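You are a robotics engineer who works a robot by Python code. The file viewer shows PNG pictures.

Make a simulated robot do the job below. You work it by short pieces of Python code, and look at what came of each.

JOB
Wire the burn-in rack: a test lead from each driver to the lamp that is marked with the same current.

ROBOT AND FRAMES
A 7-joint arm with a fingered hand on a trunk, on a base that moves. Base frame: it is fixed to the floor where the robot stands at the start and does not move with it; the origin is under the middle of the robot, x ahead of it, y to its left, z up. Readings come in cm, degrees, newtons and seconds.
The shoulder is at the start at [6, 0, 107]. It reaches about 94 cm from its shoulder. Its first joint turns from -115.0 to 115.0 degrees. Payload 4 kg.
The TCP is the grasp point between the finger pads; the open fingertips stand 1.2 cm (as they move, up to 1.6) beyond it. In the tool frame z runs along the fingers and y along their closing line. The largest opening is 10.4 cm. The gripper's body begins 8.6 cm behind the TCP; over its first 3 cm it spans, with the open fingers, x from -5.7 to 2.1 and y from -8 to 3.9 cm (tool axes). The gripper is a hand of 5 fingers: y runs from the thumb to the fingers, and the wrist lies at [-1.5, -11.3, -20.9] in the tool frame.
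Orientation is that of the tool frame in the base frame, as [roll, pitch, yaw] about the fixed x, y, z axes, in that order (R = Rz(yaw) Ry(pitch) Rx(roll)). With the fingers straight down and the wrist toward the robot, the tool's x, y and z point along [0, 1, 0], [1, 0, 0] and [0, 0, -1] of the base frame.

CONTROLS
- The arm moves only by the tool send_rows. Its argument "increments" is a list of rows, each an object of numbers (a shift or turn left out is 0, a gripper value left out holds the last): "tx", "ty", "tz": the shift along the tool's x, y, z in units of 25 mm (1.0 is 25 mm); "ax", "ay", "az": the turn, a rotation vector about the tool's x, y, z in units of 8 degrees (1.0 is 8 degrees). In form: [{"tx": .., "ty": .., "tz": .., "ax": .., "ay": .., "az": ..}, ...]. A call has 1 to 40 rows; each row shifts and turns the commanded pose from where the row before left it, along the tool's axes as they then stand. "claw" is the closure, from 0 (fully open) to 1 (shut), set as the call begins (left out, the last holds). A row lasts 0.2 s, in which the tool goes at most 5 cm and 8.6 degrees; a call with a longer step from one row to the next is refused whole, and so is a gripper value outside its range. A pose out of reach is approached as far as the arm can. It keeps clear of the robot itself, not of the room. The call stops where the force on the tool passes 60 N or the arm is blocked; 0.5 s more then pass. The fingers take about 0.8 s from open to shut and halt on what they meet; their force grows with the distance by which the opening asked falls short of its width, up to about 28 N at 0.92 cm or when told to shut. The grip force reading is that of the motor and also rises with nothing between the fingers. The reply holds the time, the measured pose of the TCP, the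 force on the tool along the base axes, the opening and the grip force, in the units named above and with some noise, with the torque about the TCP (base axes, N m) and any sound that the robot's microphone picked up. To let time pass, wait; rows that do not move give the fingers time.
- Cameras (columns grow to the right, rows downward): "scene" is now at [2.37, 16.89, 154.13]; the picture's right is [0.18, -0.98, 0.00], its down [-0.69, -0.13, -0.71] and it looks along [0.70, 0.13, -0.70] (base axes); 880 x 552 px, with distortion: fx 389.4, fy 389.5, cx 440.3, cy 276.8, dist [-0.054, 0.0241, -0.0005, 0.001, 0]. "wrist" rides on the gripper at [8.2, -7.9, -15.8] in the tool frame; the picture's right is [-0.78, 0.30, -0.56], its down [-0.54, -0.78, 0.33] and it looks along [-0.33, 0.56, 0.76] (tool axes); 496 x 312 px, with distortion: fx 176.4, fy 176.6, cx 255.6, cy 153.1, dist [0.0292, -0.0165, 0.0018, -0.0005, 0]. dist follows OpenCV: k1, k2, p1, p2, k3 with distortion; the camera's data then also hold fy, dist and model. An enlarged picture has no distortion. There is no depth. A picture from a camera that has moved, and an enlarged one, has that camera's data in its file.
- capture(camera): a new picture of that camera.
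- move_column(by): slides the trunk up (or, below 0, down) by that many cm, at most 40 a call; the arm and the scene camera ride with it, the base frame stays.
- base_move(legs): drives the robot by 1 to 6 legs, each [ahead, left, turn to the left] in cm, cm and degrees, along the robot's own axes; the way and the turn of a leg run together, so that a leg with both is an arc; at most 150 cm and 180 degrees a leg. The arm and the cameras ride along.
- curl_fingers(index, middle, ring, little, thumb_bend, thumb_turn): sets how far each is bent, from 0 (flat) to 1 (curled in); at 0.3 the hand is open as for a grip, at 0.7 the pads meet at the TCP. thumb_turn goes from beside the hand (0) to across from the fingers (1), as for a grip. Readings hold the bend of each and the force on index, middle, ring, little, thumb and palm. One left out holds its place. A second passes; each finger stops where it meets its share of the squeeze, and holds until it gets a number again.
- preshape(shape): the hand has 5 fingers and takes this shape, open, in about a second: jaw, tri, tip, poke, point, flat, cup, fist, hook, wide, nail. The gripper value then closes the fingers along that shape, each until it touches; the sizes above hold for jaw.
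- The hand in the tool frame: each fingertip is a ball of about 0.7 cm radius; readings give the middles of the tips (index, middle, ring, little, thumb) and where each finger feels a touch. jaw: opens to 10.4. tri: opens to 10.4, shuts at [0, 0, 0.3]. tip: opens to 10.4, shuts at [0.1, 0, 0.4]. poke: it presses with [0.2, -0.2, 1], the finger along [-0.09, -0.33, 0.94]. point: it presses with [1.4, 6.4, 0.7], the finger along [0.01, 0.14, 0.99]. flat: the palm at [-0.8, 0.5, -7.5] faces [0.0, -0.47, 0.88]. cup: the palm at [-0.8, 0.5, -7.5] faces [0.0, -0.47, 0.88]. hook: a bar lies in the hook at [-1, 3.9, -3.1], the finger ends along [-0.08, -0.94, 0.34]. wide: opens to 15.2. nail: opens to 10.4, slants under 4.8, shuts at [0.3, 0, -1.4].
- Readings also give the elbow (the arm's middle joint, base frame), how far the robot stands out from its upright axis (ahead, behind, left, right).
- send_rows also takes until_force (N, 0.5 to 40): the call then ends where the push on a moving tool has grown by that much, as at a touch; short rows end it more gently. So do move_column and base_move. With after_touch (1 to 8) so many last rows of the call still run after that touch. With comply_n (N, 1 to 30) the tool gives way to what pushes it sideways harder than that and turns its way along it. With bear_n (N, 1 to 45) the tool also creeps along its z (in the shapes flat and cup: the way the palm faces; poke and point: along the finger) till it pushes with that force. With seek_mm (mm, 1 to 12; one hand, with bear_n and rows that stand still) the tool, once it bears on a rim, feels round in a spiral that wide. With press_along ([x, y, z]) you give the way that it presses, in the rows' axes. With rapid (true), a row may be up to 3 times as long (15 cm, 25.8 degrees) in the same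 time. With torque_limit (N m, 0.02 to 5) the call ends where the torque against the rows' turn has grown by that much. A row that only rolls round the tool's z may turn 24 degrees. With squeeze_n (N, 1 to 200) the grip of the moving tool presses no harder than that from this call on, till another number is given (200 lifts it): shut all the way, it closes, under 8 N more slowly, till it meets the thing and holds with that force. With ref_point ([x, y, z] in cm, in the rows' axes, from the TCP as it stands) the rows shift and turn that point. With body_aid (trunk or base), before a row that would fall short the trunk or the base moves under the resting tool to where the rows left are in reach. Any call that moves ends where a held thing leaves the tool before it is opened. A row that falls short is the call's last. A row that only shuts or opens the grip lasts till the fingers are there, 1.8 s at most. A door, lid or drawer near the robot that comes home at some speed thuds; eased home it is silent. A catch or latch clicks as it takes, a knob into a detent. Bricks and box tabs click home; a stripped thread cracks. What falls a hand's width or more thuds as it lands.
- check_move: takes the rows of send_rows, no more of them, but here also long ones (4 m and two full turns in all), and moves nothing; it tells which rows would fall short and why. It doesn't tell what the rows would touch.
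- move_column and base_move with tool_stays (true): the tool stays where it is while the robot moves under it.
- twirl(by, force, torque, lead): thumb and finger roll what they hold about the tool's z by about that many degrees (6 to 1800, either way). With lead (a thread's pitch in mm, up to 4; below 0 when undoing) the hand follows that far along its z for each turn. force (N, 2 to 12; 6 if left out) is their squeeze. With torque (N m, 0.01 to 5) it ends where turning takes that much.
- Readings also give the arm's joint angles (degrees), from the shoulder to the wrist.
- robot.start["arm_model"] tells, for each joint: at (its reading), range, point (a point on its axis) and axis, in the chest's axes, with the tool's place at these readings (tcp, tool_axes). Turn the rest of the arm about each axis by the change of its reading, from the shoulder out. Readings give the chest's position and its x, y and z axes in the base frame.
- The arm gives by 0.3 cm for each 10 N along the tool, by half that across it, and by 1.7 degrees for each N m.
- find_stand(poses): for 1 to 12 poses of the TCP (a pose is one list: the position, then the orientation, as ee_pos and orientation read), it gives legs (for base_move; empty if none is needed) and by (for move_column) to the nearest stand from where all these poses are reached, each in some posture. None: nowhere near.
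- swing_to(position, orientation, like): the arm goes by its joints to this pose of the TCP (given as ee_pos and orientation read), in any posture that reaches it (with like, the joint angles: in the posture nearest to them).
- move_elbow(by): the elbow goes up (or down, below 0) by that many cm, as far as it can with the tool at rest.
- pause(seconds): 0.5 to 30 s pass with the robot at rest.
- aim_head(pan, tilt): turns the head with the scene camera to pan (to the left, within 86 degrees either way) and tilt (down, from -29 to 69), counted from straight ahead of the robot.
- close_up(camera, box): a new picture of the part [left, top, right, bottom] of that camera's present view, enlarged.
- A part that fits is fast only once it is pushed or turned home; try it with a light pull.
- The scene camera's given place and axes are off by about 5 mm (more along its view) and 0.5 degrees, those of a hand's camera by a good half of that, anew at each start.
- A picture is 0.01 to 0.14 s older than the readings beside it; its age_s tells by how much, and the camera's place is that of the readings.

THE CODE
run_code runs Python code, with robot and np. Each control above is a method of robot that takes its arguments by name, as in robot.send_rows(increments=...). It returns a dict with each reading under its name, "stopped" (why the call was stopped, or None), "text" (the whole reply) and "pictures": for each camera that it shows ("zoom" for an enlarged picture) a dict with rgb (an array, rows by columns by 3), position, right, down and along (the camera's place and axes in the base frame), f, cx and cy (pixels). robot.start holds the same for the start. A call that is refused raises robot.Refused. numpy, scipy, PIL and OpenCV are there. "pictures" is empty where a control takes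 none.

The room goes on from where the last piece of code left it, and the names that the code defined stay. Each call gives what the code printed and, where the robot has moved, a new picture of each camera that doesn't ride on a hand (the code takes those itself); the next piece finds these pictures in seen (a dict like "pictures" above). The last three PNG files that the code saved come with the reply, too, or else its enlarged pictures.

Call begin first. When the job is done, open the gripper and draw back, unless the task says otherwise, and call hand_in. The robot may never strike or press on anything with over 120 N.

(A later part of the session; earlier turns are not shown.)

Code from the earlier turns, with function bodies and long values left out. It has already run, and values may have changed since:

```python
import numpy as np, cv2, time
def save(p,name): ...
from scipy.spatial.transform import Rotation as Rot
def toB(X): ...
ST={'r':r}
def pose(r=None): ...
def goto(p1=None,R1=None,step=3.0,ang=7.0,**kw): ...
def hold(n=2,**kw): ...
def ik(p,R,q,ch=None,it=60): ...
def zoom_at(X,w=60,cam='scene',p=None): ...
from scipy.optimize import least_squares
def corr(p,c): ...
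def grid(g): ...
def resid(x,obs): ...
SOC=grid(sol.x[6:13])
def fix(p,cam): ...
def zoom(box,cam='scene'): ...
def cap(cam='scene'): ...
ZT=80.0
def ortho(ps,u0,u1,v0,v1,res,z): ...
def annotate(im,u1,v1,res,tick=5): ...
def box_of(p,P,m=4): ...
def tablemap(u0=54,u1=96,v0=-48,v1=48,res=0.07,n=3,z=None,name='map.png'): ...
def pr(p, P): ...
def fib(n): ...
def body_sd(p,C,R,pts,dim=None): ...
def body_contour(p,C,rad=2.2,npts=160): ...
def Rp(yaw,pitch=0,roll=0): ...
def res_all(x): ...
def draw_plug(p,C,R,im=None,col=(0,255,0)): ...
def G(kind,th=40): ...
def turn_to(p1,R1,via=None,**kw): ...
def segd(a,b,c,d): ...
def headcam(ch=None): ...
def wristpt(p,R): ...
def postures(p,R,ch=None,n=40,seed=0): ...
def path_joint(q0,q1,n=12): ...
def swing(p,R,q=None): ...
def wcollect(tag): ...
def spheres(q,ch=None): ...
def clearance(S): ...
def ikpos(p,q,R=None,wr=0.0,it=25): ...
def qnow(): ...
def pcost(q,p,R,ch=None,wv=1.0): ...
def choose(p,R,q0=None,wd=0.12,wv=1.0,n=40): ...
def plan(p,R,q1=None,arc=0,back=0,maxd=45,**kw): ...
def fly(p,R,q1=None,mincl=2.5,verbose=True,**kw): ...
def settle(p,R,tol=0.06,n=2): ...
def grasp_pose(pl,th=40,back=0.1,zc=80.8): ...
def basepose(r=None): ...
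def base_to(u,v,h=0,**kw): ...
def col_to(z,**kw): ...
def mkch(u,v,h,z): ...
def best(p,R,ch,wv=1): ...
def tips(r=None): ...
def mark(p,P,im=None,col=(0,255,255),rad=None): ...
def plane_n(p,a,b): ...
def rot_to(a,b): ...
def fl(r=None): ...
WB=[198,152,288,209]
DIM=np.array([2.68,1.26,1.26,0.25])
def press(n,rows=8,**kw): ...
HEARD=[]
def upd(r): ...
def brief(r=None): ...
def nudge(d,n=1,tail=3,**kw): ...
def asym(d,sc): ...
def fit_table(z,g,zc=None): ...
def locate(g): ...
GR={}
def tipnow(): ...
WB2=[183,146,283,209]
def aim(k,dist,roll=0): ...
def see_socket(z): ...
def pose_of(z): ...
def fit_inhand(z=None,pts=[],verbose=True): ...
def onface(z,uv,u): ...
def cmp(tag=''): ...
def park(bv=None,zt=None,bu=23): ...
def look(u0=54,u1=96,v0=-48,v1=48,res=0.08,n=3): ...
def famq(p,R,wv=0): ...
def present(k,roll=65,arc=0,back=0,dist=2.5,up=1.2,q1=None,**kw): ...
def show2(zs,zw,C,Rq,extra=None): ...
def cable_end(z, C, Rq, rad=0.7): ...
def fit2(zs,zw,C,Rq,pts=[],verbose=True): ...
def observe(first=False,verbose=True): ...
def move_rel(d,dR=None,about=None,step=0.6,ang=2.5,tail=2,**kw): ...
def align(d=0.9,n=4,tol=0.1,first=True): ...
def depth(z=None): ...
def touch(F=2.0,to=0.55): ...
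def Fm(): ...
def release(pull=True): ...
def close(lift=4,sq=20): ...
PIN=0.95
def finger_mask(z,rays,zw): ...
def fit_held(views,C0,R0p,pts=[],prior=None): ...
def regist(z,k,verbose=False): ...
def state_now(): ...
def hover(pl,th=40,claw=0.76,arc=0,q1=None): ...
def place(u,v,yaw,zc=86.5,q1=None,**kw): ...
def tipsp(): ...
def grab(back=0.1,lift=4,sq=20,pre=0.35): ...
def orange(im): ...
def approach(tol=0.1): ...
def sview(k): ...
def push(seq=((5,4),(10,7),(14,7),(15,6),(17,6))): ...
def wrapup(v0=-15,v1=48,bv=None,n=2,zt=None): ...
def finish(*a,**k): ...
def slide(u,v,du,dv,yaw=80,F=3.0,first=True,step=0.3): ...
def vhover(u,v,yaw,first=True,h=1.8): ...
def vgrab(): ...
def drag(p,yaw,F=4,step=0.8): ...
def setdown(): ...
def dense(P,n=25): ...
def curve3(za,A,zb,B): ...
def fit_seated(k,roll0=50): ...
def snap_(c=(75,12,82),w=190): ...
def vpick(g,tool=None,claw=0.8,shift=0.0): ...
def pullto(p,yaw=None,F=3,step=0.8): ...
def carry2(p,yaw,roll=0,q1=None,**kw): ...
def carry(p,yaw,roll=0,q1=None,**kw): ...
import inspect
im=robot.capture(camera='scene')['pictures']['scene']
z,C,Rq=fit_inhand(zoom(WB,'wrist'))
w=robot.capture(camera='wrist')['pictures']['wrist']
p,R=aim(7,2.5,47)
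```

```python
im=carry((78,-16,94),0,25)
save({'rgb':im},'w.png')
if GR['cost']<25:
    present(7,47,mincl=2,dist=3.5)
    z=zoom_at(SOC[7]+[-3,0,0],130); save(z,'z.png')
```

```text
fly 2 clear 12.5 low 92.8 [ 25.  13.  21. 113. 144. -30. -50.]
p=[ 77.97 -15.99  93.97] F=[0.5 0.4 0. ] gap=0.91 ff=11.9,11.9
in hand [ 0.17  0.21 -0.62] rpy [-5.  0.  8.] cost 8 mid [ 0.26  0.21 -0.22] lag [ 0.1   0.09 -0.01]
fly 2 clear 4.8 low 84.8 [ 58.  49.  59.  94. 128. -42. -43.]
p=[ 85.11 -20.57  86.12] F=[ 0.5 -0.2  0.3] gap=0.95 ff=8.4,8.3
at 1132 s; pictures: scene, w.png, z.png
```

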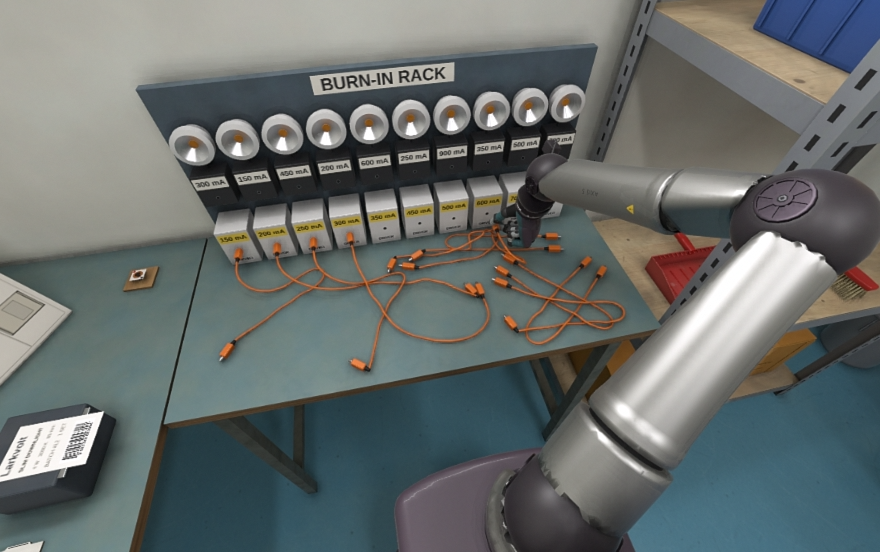

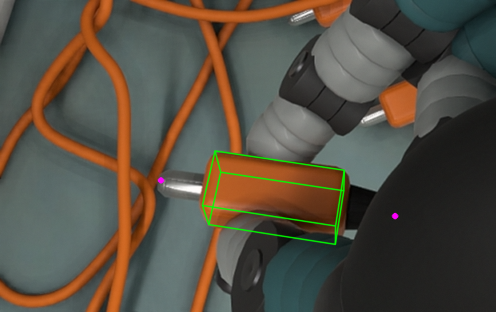

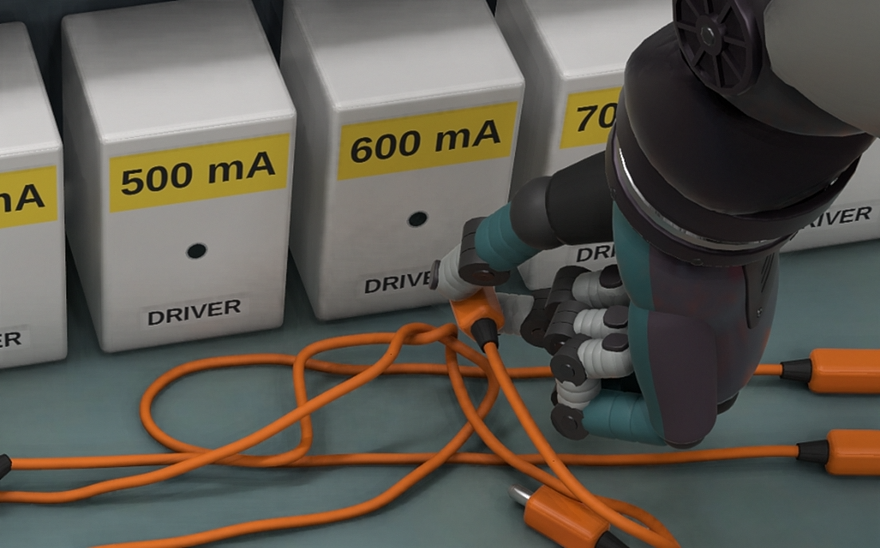

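```python
print(approach())
```

```text
2view in hand [ 0.32 -0.09 -0.59] rpy [ 7.  1. -5.] cost 95 ce True tips [ 0.35 -0.95 -0.31] [ 0.26  1.24 -0.12]
tip-socket [-3.49 -0.6   0.56] axis [ 0.98 -0.14 -0.17] reg [-0.07 -0.03 -0.04]
2view in hand [ 0.18  0.3  -0.34] rpy [ -7. -17.   7.] cost 23 ce True tips [ 0.35 -0.95 -0.31] [ 0.28  1.42 -0.18]
tip-socket [-1.11 -0.17  1.38] axis [ 0.93 -0.1   0.34] reg [ 0.06 -0.09 -0.02]
2view in hand [ 0.32  0.12 -0.75] rpy [ 20. -11.  -6.] cost 26 ce True tips [ 0.35 -0.95 -0.31] [ 0.33  1.32 -0.19]
tip-socket [-0.94 -0.1  -0.91] axis [ 0.97 -0.07 -0.22] reg [ 0.06 -0.09 -0.02]
2view in hand [ 0.29  0.16 -0.65] rpy [ 4. -2. -2.] cost 15 ce True tips [ 0.35 -0.95 -0.31] [ 0.33  1.32 -0.19]
tip-socket [-1.1   0.61  0.03] axis [ 0.98  0.16 -0.07] reg [ 0.   -0.03 -0.01]
False
at 1139 s; pictures: scene, w.png
```

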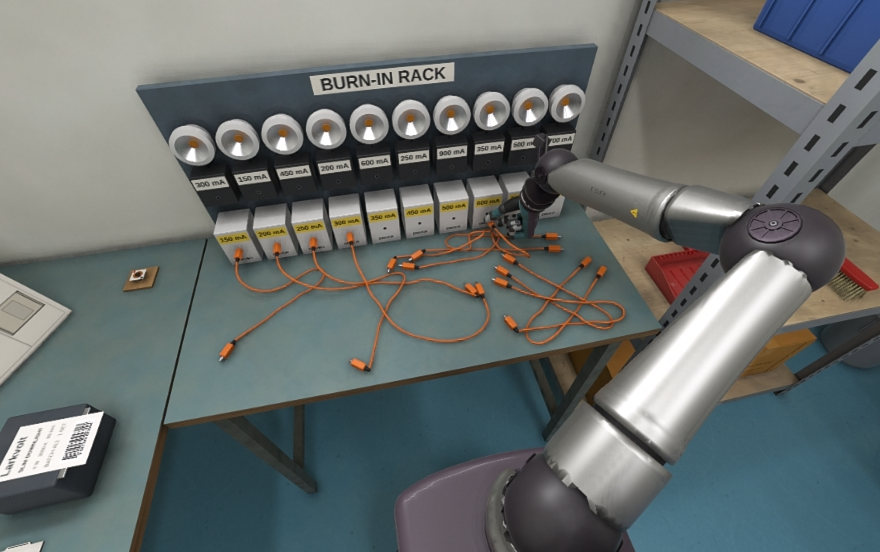

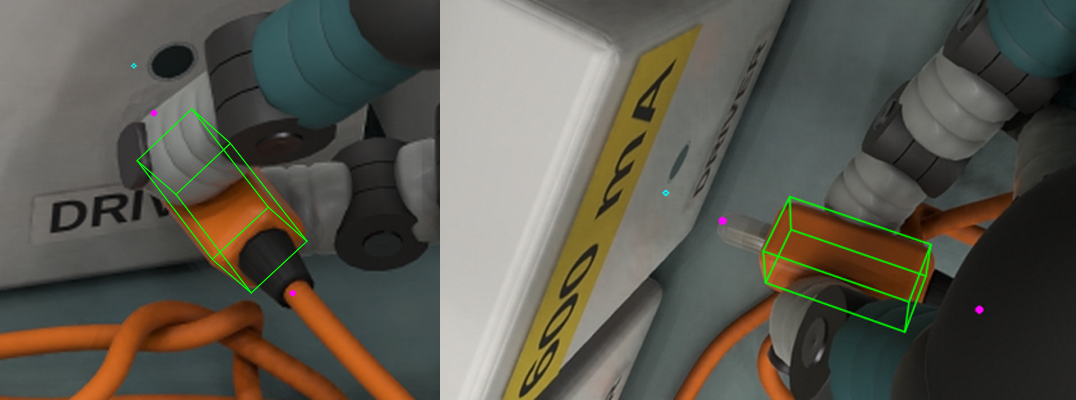

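```python
p,R=pose(); print(Rot.from_matrix(R@G('n',GR['th']).T).as_euler('xyz',degrees=True), clearance(spheres(qnow())).min())
z,C,Rq=fit_inhand(); 
for roll in (25,30,35,40):
    pp,RR=aim(7,1.2,roll); q,e=ik(pp,RR,qnow()); pp2,_=aim(7,-1.0,roll); q2,e2=ik(pp2,RR,q); print(roll,np.round(q),e,clearance(spheres(q)).min(),clearance(spheres(q2)).min())
save({'rgb':np.hstack([z['rgb'],draw_plug(z,C,Rq)])},'w.png')
```

```text
[46.68  3.55 12.31] 2.4215715300018417
in hand [ 0.28  0.18 -0.65] rpy [-0.  0.  1.] cost 8 mid [ 0.34  0.19 -0.25] lag [ 0.07 -0.12  0.05]
25 [ 43.  44.  45.  97. 105. -39. -27.] 4.5032589754545253e-05 2.609646000736973 0.4092338944412717
30 [ 47.  45.  48.  96. 109. -38. -31.] 3.6540584699909645e-06 2.60889440191427 0.409244648316502
35 [ 50.  47.  52.  95. 113. -37. -36.] 1.0966081373373874e-06 2.6088597552231363 0.40925545426446774
40 [ 54.  50.  55.  94. 118. -37. -40.] 4.694920997058655e-05 2.609871885951364 0.40926579718082223
at 1139 s; pictures: w.png
```

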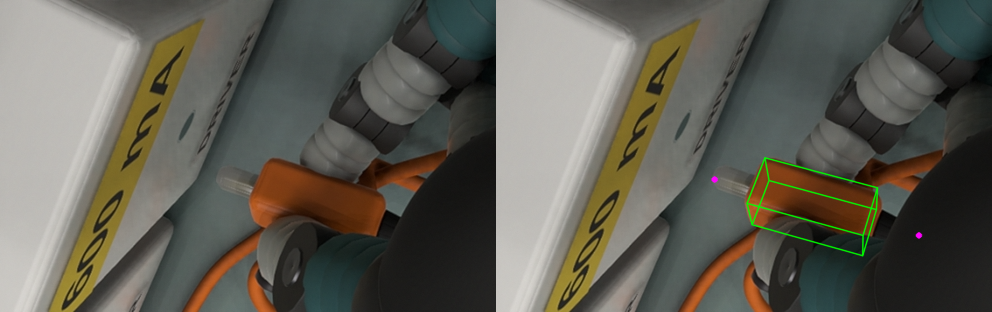

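```python
GR['roll']=31; p,R=aim(7,1.8,31); goto(p,R,step=0.5,ang=3); hold(2); print(brief())
T,a=observe(True); save({'rgb':GR['ima']},'w.png')
```

```text
p=[ 86.68 -20.61  84.99] F=[ 0.  -0.2 -0.3] gap=0.77 ff=7.7,7.6
2view in hand [ 0.25  0.2  -0.57] rpy [ 7. -1.  1.] cost 27 ce True tips [ 0.3  -0.99 -0.23] [ 0.31  1.31 -0.14]
tip-socket [-1.79 -0.32  0.21] axis [ 1.   -0.02  0.01] reg [-0.13 -0.07 -0.06]
at 1141 s; pictures: scene, w.png
```

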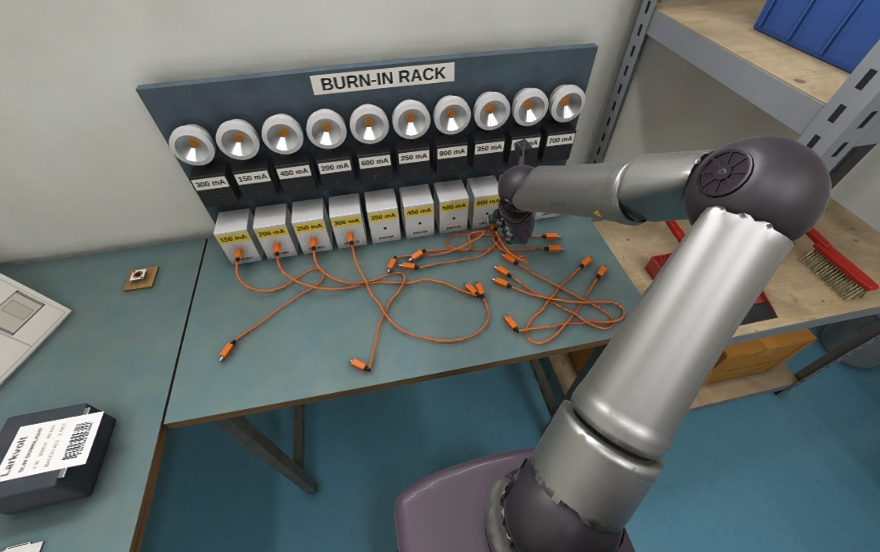

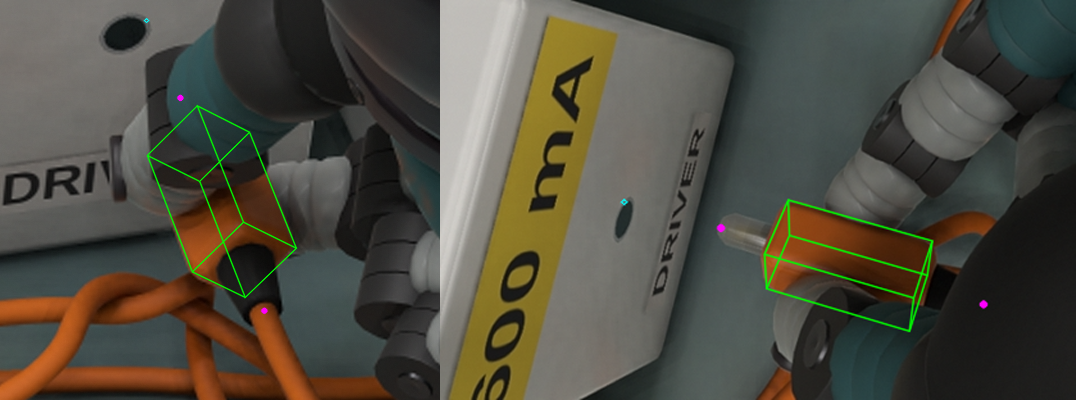

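```python
GR['roll']=48; p,R=aim(7,1.2,48); goto(p+[0,0.2,-0.1],R,step=0.5,ang=3); hold(2); print(brief())
ok=align(first=False); print(ok)
```

```text
p=[ 87.63 -20.27  84.73] F=[-0.2  0.1 -0.3] gap=0.77 ff=7.7,7.5
2view in hand [ 0.24  0.25 -0.36] rpy [  7. -16.  -0.] cost 22 ce True tips [ 0.3  -0.99 -0.23] [ 0.31  1.31 -0.14]
tip-socket [-1.04 -0.43  0.52] axis [ 0.97 -0.2   0.16] reg [-0.1   0.07 -0.  ]
2view in hand [ 0.23  0.22 -0.33] rpy [ 22. -19.  -1.] cost 25 ce True tips [ 0.3  -0.99 -0.23] [ 0.31  1.31 -0.14]
tip-socket [-0.98  0.03  0.2 ] axis [ 1.   -0.05  0.02] reg [-0.1   0.07 -0.  ]
2view in hand [ 0.26  0.18 -0.45] rpy [ 12. -19.  -4.] cost 42 ce True tips [ 0.3  -0.99 -0.23] [ 0.31  1.31 -0.14]
tip-socket [-0.85 -0.26 -0.16] axis [ 1.   -0.09 -0.  ] reg [-0.1   0.07 -0.  ]
2view in hand [ 0.2   0.1  -0.49] rpy [ 25. -11. -10.] cost 156 ce True tips [ 0.3  -0.99 -0.23] [ 0.31  1.31 -0.14]
tip-socket [-1.09  0.02 -0.6 ] axis [ 0.98  0.03 -0.18] reg [-0.1   0.07 -0.  ]
False
at 1148 s; pictures: scene, w.png
```

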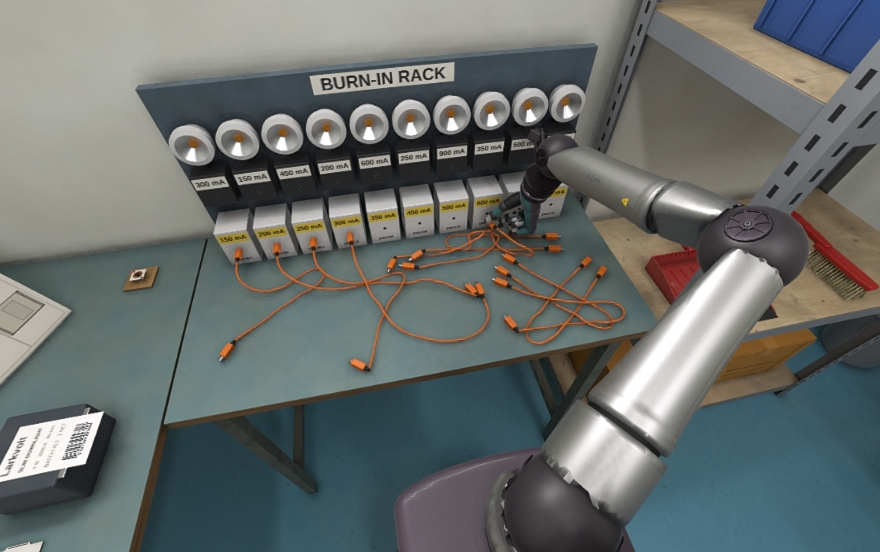

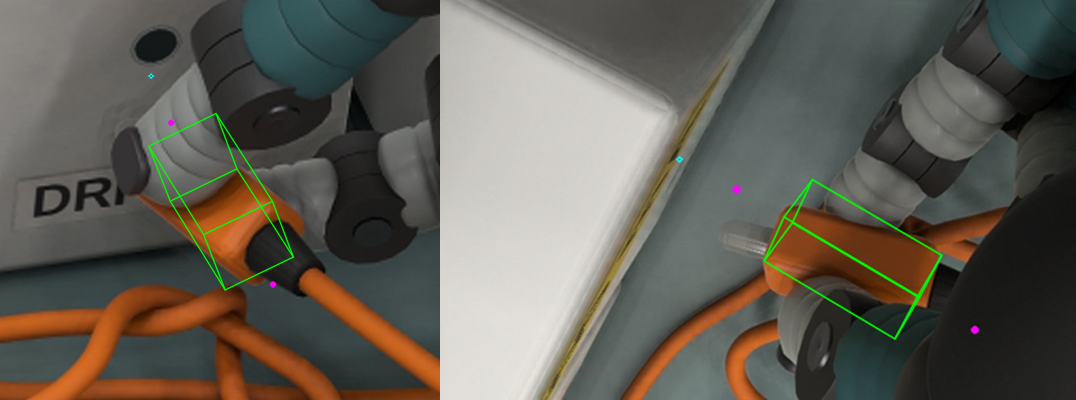

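```python
def set_inhand(c,rpy):
    Gm=G('n',GR['th']); Rq=Gm.T@Rot.from_euler('xyz',rpy,degrees=True).as_matrix(); GR['C_t']=Gm.T@np.array(c,float); GR['Rq_t']=Rq
    GR['ax_t']=Rq[:,0]; GR['tip_t']=GR['C_t']+Rq[:,0]*(DIM[0]/2+PIN)
set_inhand([0.26,0.2,-0.58],[3,0,1])
GR['roll']=54; p,R=aim(7,1.2,54); nudge([-0.6,0,0],tail=0); goto(p+[0,0.2,-0.1],R,step=0.5,ang=3); hold(2); print(brief())
def overlay():
    k=GR['k']; zw0=zoom(WB2,'wrist'); zw,dw=regist(zw0,k); p0,R0=pose_of(zw); C=p0+R0@GR['C_t']; Rq=R0@GR['Rq_t']
    zs,ds=regist(zoom_at(C+[0.5,0,0],50),k); T=C+Rq[:,0]*(DIM[0]/2+PIN); print('tip-soc',T-SOC[k],Rq[:,0],dw,ds)
    return zs,zw,C,Rq,T
zs,zw,C,Rq,T=overlay(); save({'rgb':show2(zs,zw,C,Rq,[T+[SOC[7][0]-T[0],0,0]])},'w.png')
```

```text
p=[ 87.33 -20.26  84.6 ] F=[0.3 0.  0.2] gap=0.87 ff=8.5,8.4
tip-soc [-1.21  0.13 -0.13] [1. 0. 0.] [-0.11 -0.05 -0.08] [0.02 0.01 0.02]
at 1151 s; pictures: scene, w.png
```

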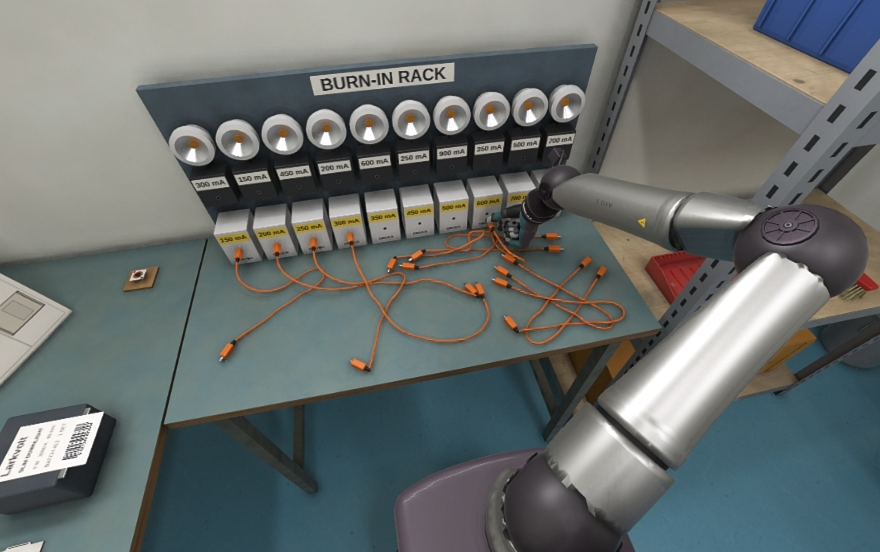

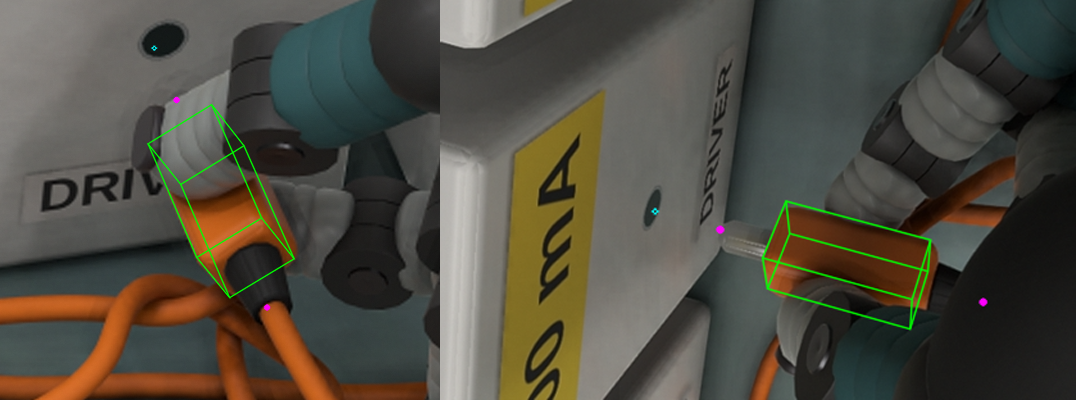

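```python
def fit2(zs,zw,C,Rq,pts=[],verbose=True):
    pts=list(pts); ce=cable_end(zs,C,Rq)
    if ce is not None and not any(p[0] is zs and p[1]<0 for p in pts): pts.append((zs,-DIM[0]/2-1.0,ce))
    p0,R0=pose_of(zw); Rpl=R0@G('n',GR['th']).T
    Rs=rot_to(Rpl[:,0],Rq[:,0])@Rpl; a0=Rpl.T@Rq[:,0]; c0=Rpl.T@(C-p0)
    def prior(C,R):
        a=Rpl.T@R[:,0]; c=Rpl.T@(C-p0)
        return np.array([(a[2]-GR.get('pitch',0))/GR.get('sp',0.02),(a[1]-a0[1])/0.04,(c[2]-c0[2])/0.08])
    C,Rq,cost=fit_held([zs,zw],C,Rs,pts,prior)
    GR['tip_t']=R0.T@(C+Rq[:,0]*(DIM[0]/2+PIN)-p0); GR['ax_t']=R0.T@Rq[:,0]; GR['cost']=cost; GR['Rq_t']=R0.T@Rq; GR['C_t']=R0.T@(C-p0)
    if verbose: print('2view in hand',Rpl.T@(C-p0),'rpy',np.round(Rot.from_matrix(Rpl.T@Rq).as_euler('xyz',degrees=True)),'cost %.0f'%cost,'ce',ce is not None)
    return C,Rq
def approach(tol=0.1,first=True):
    ok=align(tol=tol,first=first); im=GR['ima']
    if ok:
        touch(); im=np.hstack([im,cv2.resize(GR['imt'],None,fx=400/312,fy=400/312)[:400,120:560]])
    save({'rgb':im},'w.png'); return ok
print(approach(first=False))
```

```text
2view in hand [ 0.23  0.15 -0.65] rpy [19. -4. -5.] cost 40 ce True
tip-socket [-1.25 -0.09 -0.31] axis [ 0.99 -0.11 -0.04] reg [-0.11 -0.05 -0.08]
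2view in hand [ 0.3   0.04 -0.87] rpy [21. -5. -9.] cost 81 ce True
tip-socket [-0.78 -0.15 -0.2 ] axis [ 1.   -0.06 -0.05] reg [-0.07 -0.03 -0.04]
2view in hand [ 0.34 -0.05 -1.05] rpy [23. -3. -8.] cost 66 ce True
tip-socket [-0.79  0.45 -0.04] axis [1.   0.04 0.01] reg [-0.07 -0.03 -0.04]
2view in hand [ 0.24  0.16 -0.64] rpy [ 9.  0. -2.] cost 31 ce True
tip-socket [-1.18  0.04  0.32] axis [0.99 0.14 0.05] reg [-0.08 -0.07 -0.07]
False
at 1154 s; pictures: scene, w.png
```

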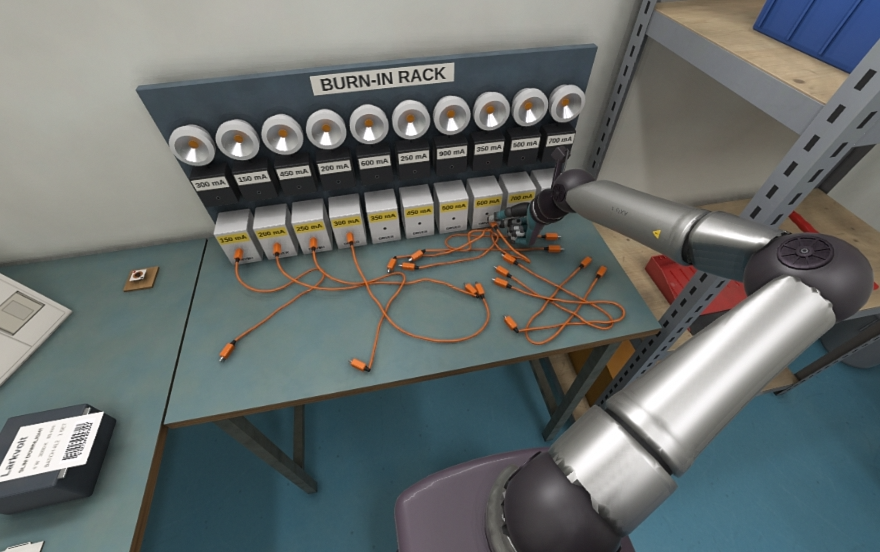

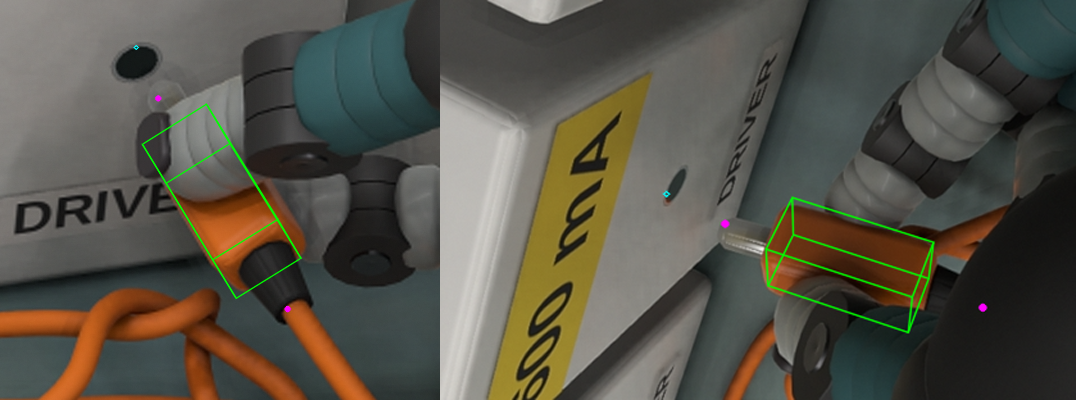

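```python
def fit_gated(views,C0,R0p,pts=[],sig=(.5,.5,.5,.12,.015,.025),gate=0.3):
    cs=[]
    for z in views:
        c=body_contour(z,C0,npts=200)
        if c is not None:
            c=c[finger_mask(z,c,views[-1])]
            if len(c)>10: cs.append((z,c))
    un=lambda x:(C0+x[:3],R0p@Rot.from_rotvec(x[3:]).as_matrix())
    def rob(r,s): return np.sign(r)*s*np.sqrt(np.log1p((r/s)**2))
    def f(x,sc,cs):
        C,R=un(x); out=[rob(body_sd(z,C,R,c)/0.03,sc)*0.35 for z,c in cs]
        for z,s,uv in pts:
            X=C+R[:,0]*s; d=(toB(X)-z['position'])@z['along']; out.append(rob((pr(z,X)-uv)*d/z['f']/0.05,3))
        return np.concatenate(out+[x/np.array(sig)])
    x=np.zeros(6)
    for sc in (5,2.5,1.3): s=least_squares(f,x,args=(sc,cs),max_nfev=25,x_scale=np.array(sig)); x=s.x
    C,R=un(x); GR['inl']=[round(float(np.mean(np.abs(body_sd(z,C,R,c))<0.07)),2) for z,c in cs]
    return C,R,s.cost
def observe(first=False,verbose=True):
    k=GR['k']; zw0=zoom(WB2,'wrist'); zw,dw=regist(zw0,k); p0,R0=pose_of(zw)
    if first or 'C_t' not in GR:
        _,C,Rq=fit_inhand(zw,verbose=True); GR['C_t']=R0.T@(C-p0); GR['Rq_t']=R0.T@Rq
    C=p0+R0@GR['C_t']; Rq=R0@GR['Rq_t']
    zs,ds=regist(zoom_at(C+[0.5,0,0],50),k); ce=cable_end(zs,C,Rq)
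    C,Rq,cost=fit_gated([zs,zw],C,Rq,[] if ce is None else [(zs,-DIM[0]/2-1.0,ce)]); T=C+Rq[:,0]*(DIM[0]/2+PIN)
    GR['tip_t']=R0.T@(T-p0); GR['ax_t']=R0.T@Rq[:,0]; Rpl=R0@G('n',GR['th']).T
    GR.update(zs=zs,zw=zw,C=C,Rq=Rq,T=T,uoff=T[0]-SOC[k][0]-pose_of(zw0)[0][0])
    GR['ima']=show2(zs,zw,C,Rq,[T+[SOC[k][0]-T[0],0,0]])
    print('hand',Rpl.T@(C-p0),np.round(Rot.from_matrix(Rpl.T@Rq).as_euler('xyz',degrees=True)),'cost %.0f'%cost,GR['inl'],'| tip-soc',T-SOC[k],'axis',Rq[:,0])
    return T,Rq[:,0]
set_inhand([0.25,0.18,-0.6],[4,0,1])
print(approach(first=False))
```

```text
hand [ 0.22  0.24 -0.54] [-1. -0.  2.] cost 12 [0.83, 0.89] | tip-soc [-1.24  0.08  0.57] axis [0.98 0.17 0.11]
hand [ 0.21  0.27 -0.53] [ 3. -0.  1.] cost 13 [0.88, 0.89] | tip-soc [-0.86 -0.09 -0.02] axis [ 1.   -0.01 -0.  ]
touch depth 0.12 stopped p=[ 88.81 -20.69  84.74] F=[-0.8  1.2  0.4] gap=0.95 ff=8.0,9.2
True
at 1160 s; pictures: scene, w.png
```

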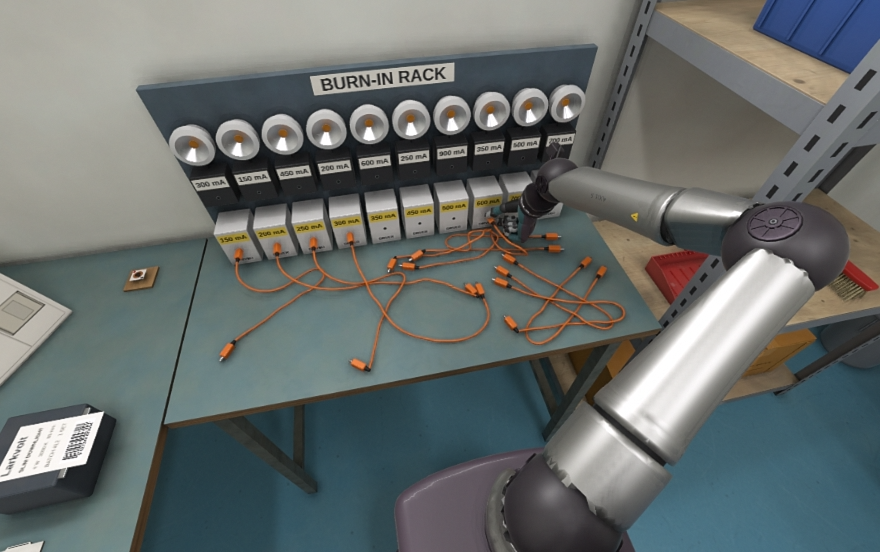

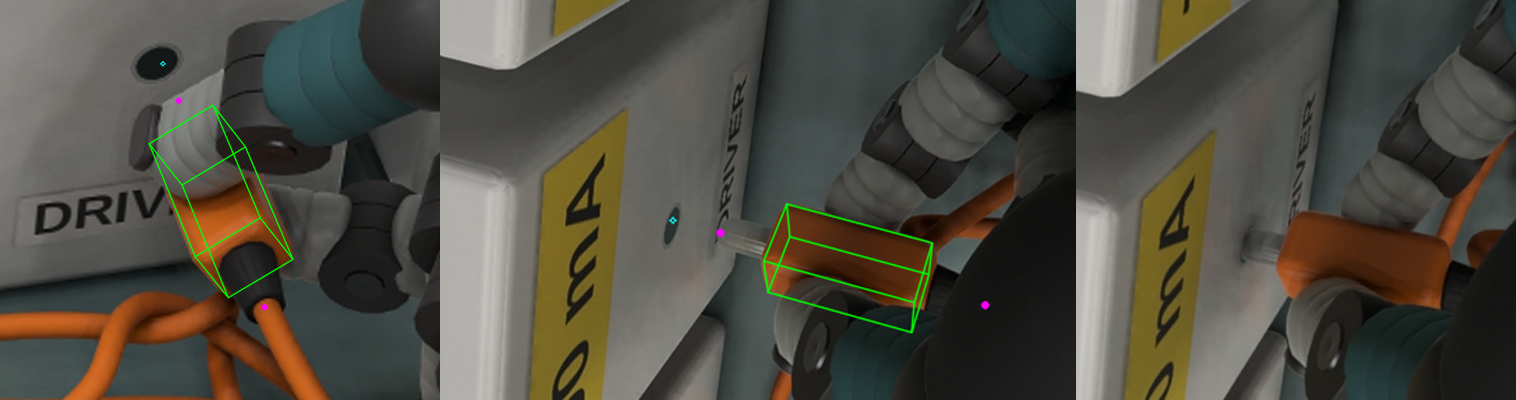

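```python
print(finish(-48,20,None))
```

```text
5 depth 0.41 p=[ 89.02 -20.74  84.71] F=[-2.1 -0.2  0.5] gap=0.62 ff=11.3,11.4
10 depth 0.75 p=[ 89.45 -20.79  84.53] F=[-5.8 -1.8  1.4] gap=0.54 ff=19.1,20.1
14 depth 0.95 p=[ 89.68 -20.93  84.67] F=[-10.6  -0.9   1.8] gap=0.53 ff=18.5,22.0
17 depth 1.08 p=[ 89.86 -21.01  84.74] F=[-14.8  -0.5   0.1] gap=0.5 ff=18.1,21.7
19 depth 1.33 p=[ 90.05 -20.96  84.62] F=[-16.7  -1.2   1. ] gap=0.48 ff=16.7,21.7
21 depth 1.59 p=[ 90.15 -21.18  84.76] F=[-17.5   0.1   1.4] gap=0.47 ff=19.3,22.4
False
at 1173 s; pictures: scene, p.png
```

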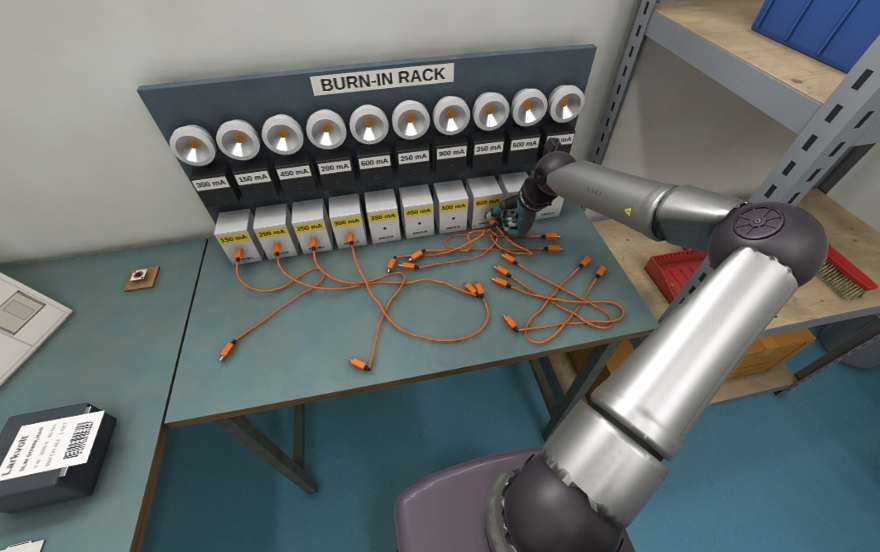

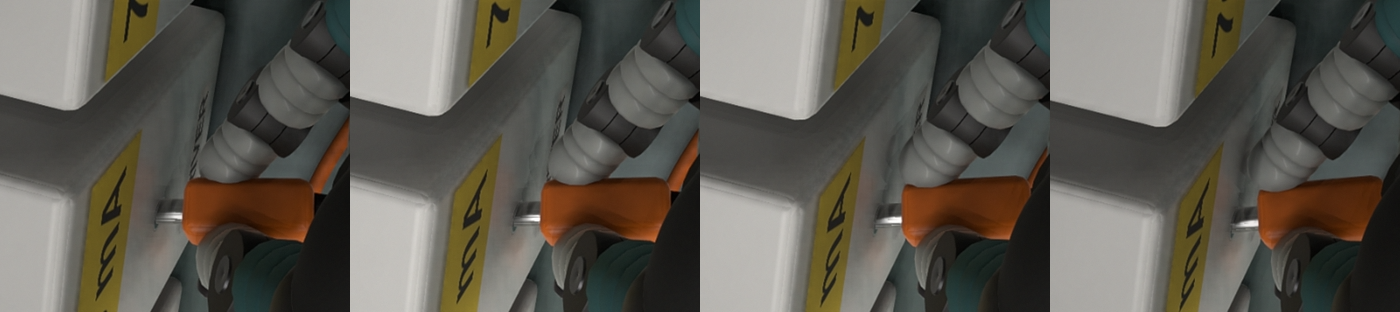

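```python
nudge([-0.6,0,0],n=4,tail=2); print(brief(),HEARD[-3:])
zs=zoom_at(SOC[7]+[-1.5,0,0],50); zw=zoom(WB2,'wrist')
a=draw_plug(zs,SOC[7]+[-1.34-0.45,0,0],Rp(0,0,50)); zw2,_=regist(zw,7); b=draw_plug(zw2,SOC[7]+[-1.34-0.45,0,0],Rp(0,0,50))
save({'rgb':np.hstack([a[:,140:740],cv2.resize(b,None,fx=552/312,fy=552/312)[:552]])},'w.png'); print(tipsp())
```

```text
p=[ 90.17 -21.11  84.69] F=[-9.6 -0.8  1.3] gap=0.42 ff=18.8,21.7 [(615.2, 'snap'), (729.6, 'pop'), (973.0, 'thud')]
Traceback (most recent call last):
  File "code135", line 4, in <module>
    save({'rgb':np.hstack([a[:,140:740],cv2.resize(b,None,fx=552/312,fy=552/312)[:552]])},'w.png'); print(tipsp())
                ~~~~~~~~~^^^^^^^^^^^^^^^^^^^^^^^^^^^^^^^^^^^^^^^^^^^^^^^^^^^^^^^^^^^^^^^
ValueError: all the input array dimensions except for the concatenation axis must match exactly, but along dimension 0, the array at index 0 has size 548 and the array at index 1 has size 552
at 1175 s; pictures: scene, 1531_zoom.png, 1532_zoom.png
```

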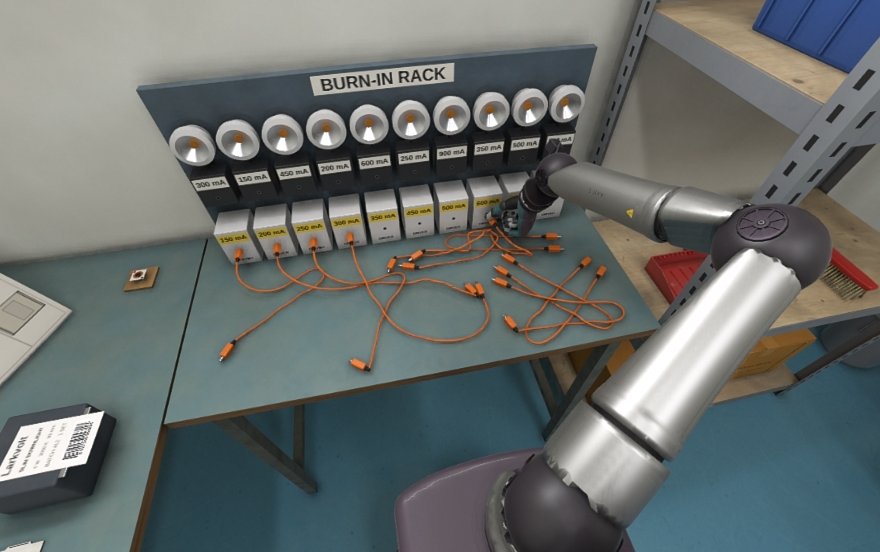

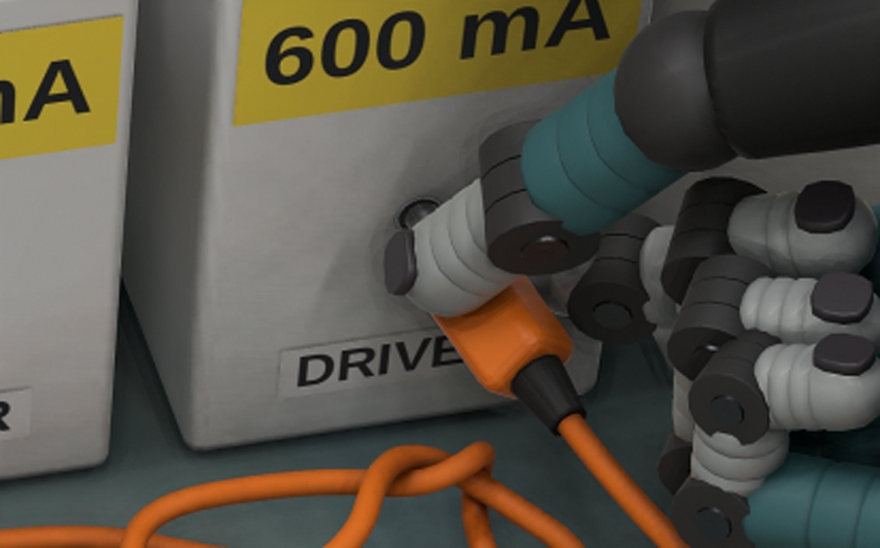

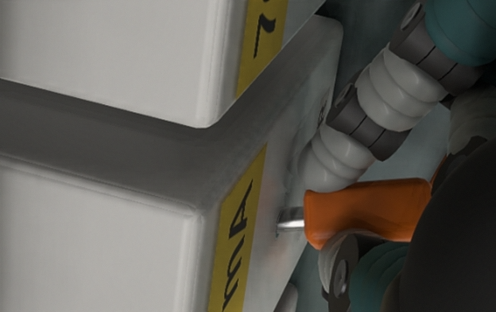

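```python
def tipsw():
    p0,R0=pose(); return p0+np.array(ST['r']['fingertips'])[[0,4]]@R0.T
def fit_insock(k,views,zw,d0=0.45,roll=None):
    # pin constrained to pass through the socket's mouth
    Rpl=pose()[1]@G('n',GR['th']).T; roll=np.degrees(np.arctan2(Rpl[2,1],Rpl[1,1])) if roll is None else roll
    def un(x):
        R=Rot.from_euler('z',x[1],degrees=True).as_matrix()@Rot.from_euler('y',x[2],degrees=True).as_matrix()@Rot.from_euler('x',roll+x[3],degrees=True).as_matrix()
        return SOC[k]+[0,x[4],x[5]]-R[:,0]*(DIM[0]/2+PIN-x[0]),R
    x=np.array([d0,0,0,0,0,0.]); cs=[]
    for z in views:
        c=body_contour(z,un(x)[0],npts=200)
        if c is not None:
            c=c[finger_mask(z,c,zw)]
            if len(c)>10: cs.append((z,c))
    rob=lambda r,s: np.sign(r)*s*np.sqrt(np.log1p((r/s)**2))
    sig=np.array([.5,15,15,12,.06,.06]); x0=x.copy()
    for sc in (10,4,1.5):
        s=least_squares(lambda x:np.concatenate([rob(body_sd(z,*un(x),c)/0.03,sc)*0.35 for z,c in cs]+[(x-x0)/sig]),x,x_scale=sig,max_nfev=25); x=s.x
    return x,un(x),s.cost
def insock(show=True):
    k=GR['k']; zw=zoom(WB2,'wrist'); zs=zoom_at(SOC[k]+[-1.5,0,0],50)
    for z in (zw,zs):
        d=GR.get('reg_'+z['cam'],(None,np.zeros(3)))
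        if d[0]==k: z['position']=z['position']+toB(d[1])
    x,(C,Rq),c=fit_insock(k,[zs,zw],zw); GR['imi']=show2(zs,zw,C,Rq,[SOC[k]]); GR['imt']=zw['rgb']
    print('depth %.2f yaw %.0f pitch %.0f roll %.0f'%tuple(x[:4]),'cost %.0f'%c,'tips',(tipsw()-SOC[k]).ravel(),'F',np.round(Fm(),1)); return x,C,Rq
x,C,Rq=insock(); save({'rgb':GR['imi']},'w.png'); print(tipsp(), ST['r']['finger forces'], [ (k,v) for k,v in ST['r'].items() if 'touch' in k])
```

```text
depth 0.28 yaw 15 pitch -7 roll 26 cost 41 tips [-0.54 -1.41 -0.58 -1.77 -0.01  0.67] F [-9.6 -0.8  1.3]
[[ 0.42 -0.78 -0.29]
 [-0.87  1.01 -0.69]] [18.8, 0.0, 0.0, 0.0, 21.7, 0.0] [('touch', [[0.0, 0.39, 0.41], None, None, None, [-0.94, -0.59, 0.14]])]
at 1175 s; pictures: w.png
```

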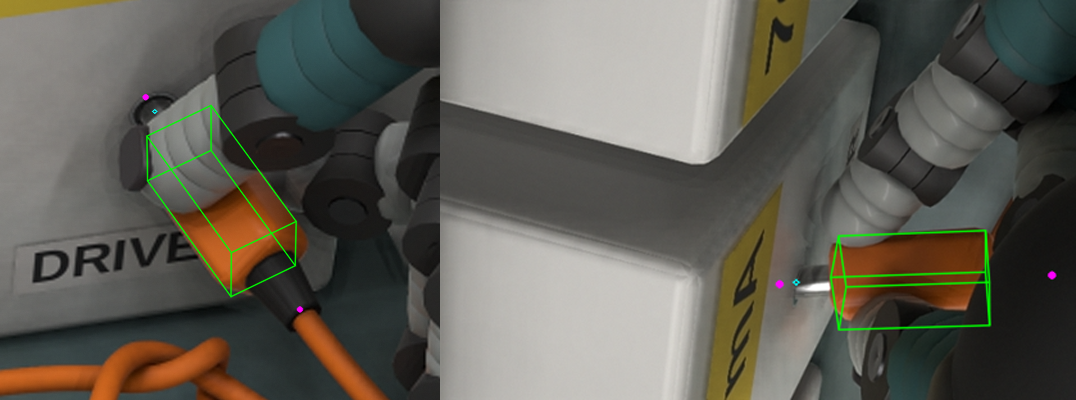

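```python
hold(3,claw=1.0,squeeze_n=12); print(brief())
nudge([-0.7,0,0],n=7,tail=1); print(brief(),tipsp().ravel())
nudge([-1.5,0,0],n=7,tail=1); print(brief(),tipsp().ravel())
zs=zoom_at(SOC[7]+[-3.5,0,0],60); zw=zoom(WB2,'wrist')
def pair(a,b,h=400): 
    a=a['rgb'] if isinstance(a,dict) else a; b=b['rgb'] if isinstance(b,dict) else b
    return np.hstack([cv2.resize(x,(int(x.shape[1]*h/x.shape[0]),h),interpolation=cv2.INTER_AREA) for x in (a,b)])
save({'rgb':pair(zs,zw)},'w.png')
```

```text
p=[ 89.94 -21.2   84.7 ] F=[-11.   -0.5   0.6] gap=0.37 ff=13.1,15.7
p=[ 89.88 -21.19  84.78] F=[ 0.1 -0.3 -0.7] gap=0.58 ff=6.8,6.7 [ 0.42 -0.78 -0.29 -0.56  1.33 -0.71]
p=[ 88.13 -20.98  84.73] F=[ 0.2  0.5 -0.5] gap=0.64 ff=6.8,6.7 [ 0.42 -0.78 -0.29 -0.51  1.36 -0.65]
at 1180 s; pictures: scene, w.png
```

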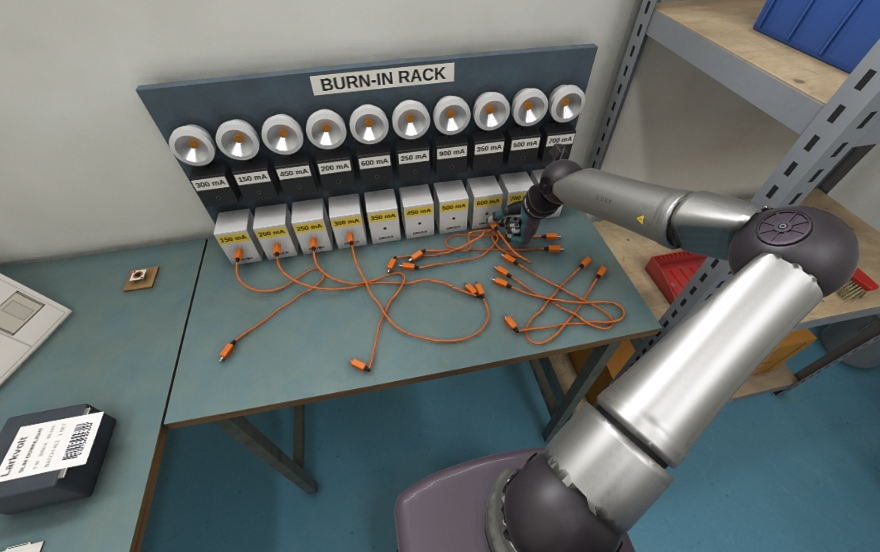

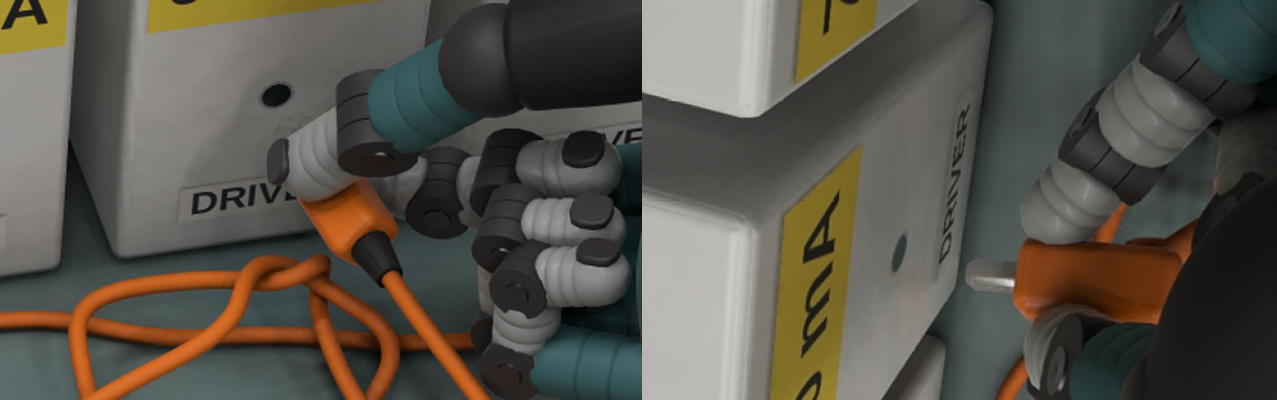

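```python
nudge([-4,1,4],n=5,tail=0)
carry2((80,-12,88),5,0); print(tipsp().ravel())
save({'rgb':pair(zoom_at(np.array([78,-14,82.]),170),zoom(WB,'wrist'),500)},'w.png')
```

```text
fly 3 clear 6.0 low 86.5 [ 24.  32.  42. 115.  88. -58.  -6.]
p=[ 80.09 -11.85  88.05] F=[-0.8 -0.5  0. ] gap=0.61 ff=7.0,7.0
[ 0.42 -0.78 -0.29 -0.59  1.32 -0.61]
at 1186 s; pictures: scene, w.png
```

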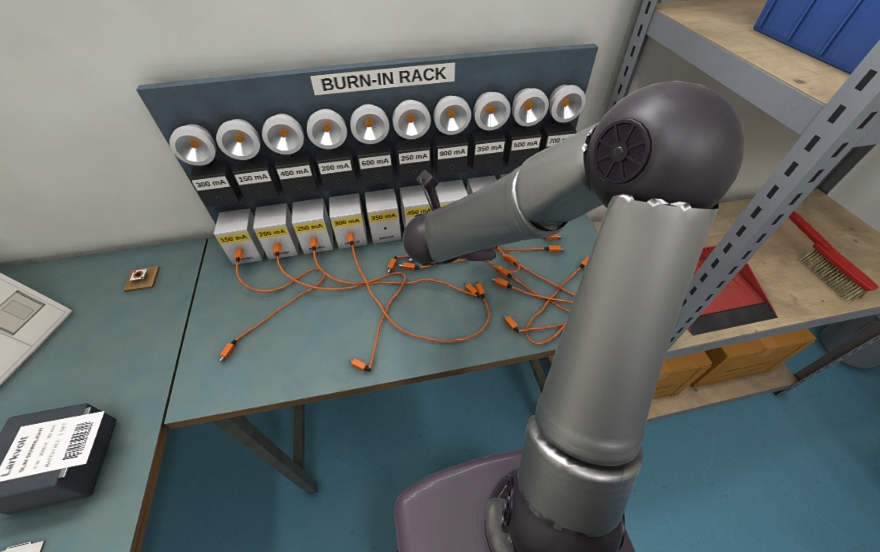

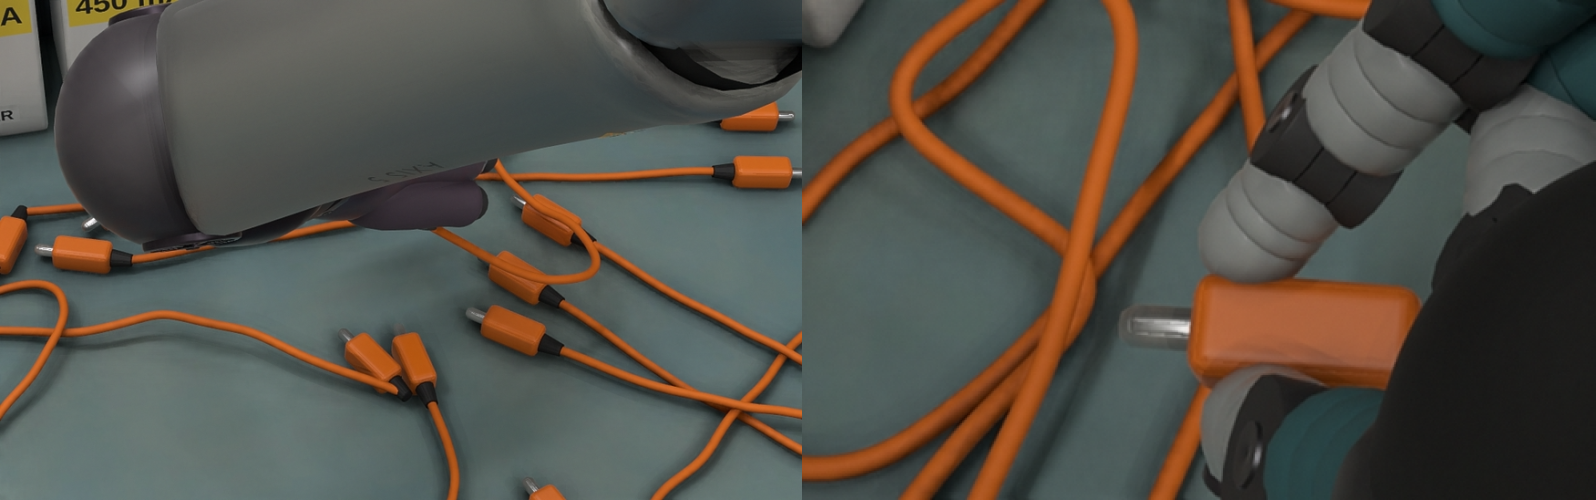

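```python
gp,gR=grasp_pose((79,-9.5,35),35,0,zc=83.5); goto(gp,gR,step=1.2,ang=5); hold(1)
nudge([0,0,-1.5],n=4,tail=0,until_force=2); nudge([0,0,-1.8],n=12,tail=0,until_force=2); hold(1); print('down',brief())
hold(5,claw=0.76); nudge([0,0,2],n=4,tail=2)
z=zoom_at(np.array([78.5,-10,80.9]),110,'wrist'); x,qy=fit_table(z,(78.5,-10,48),ZT+0.8); print(x,qy)
save({'rgb':draw_plug(z,np.r_[x[:2],80.8],Rp(x[2]))},'w.png')
```

```text
down p=[78.8  -9.9  81.53] F=[-0.   0.4  0.3] gap=0.56 ff=6.3,7.0
[ 78.33 -10.06  51.76] 0.53125
at 1195 s; pictures: scene, w.png
```

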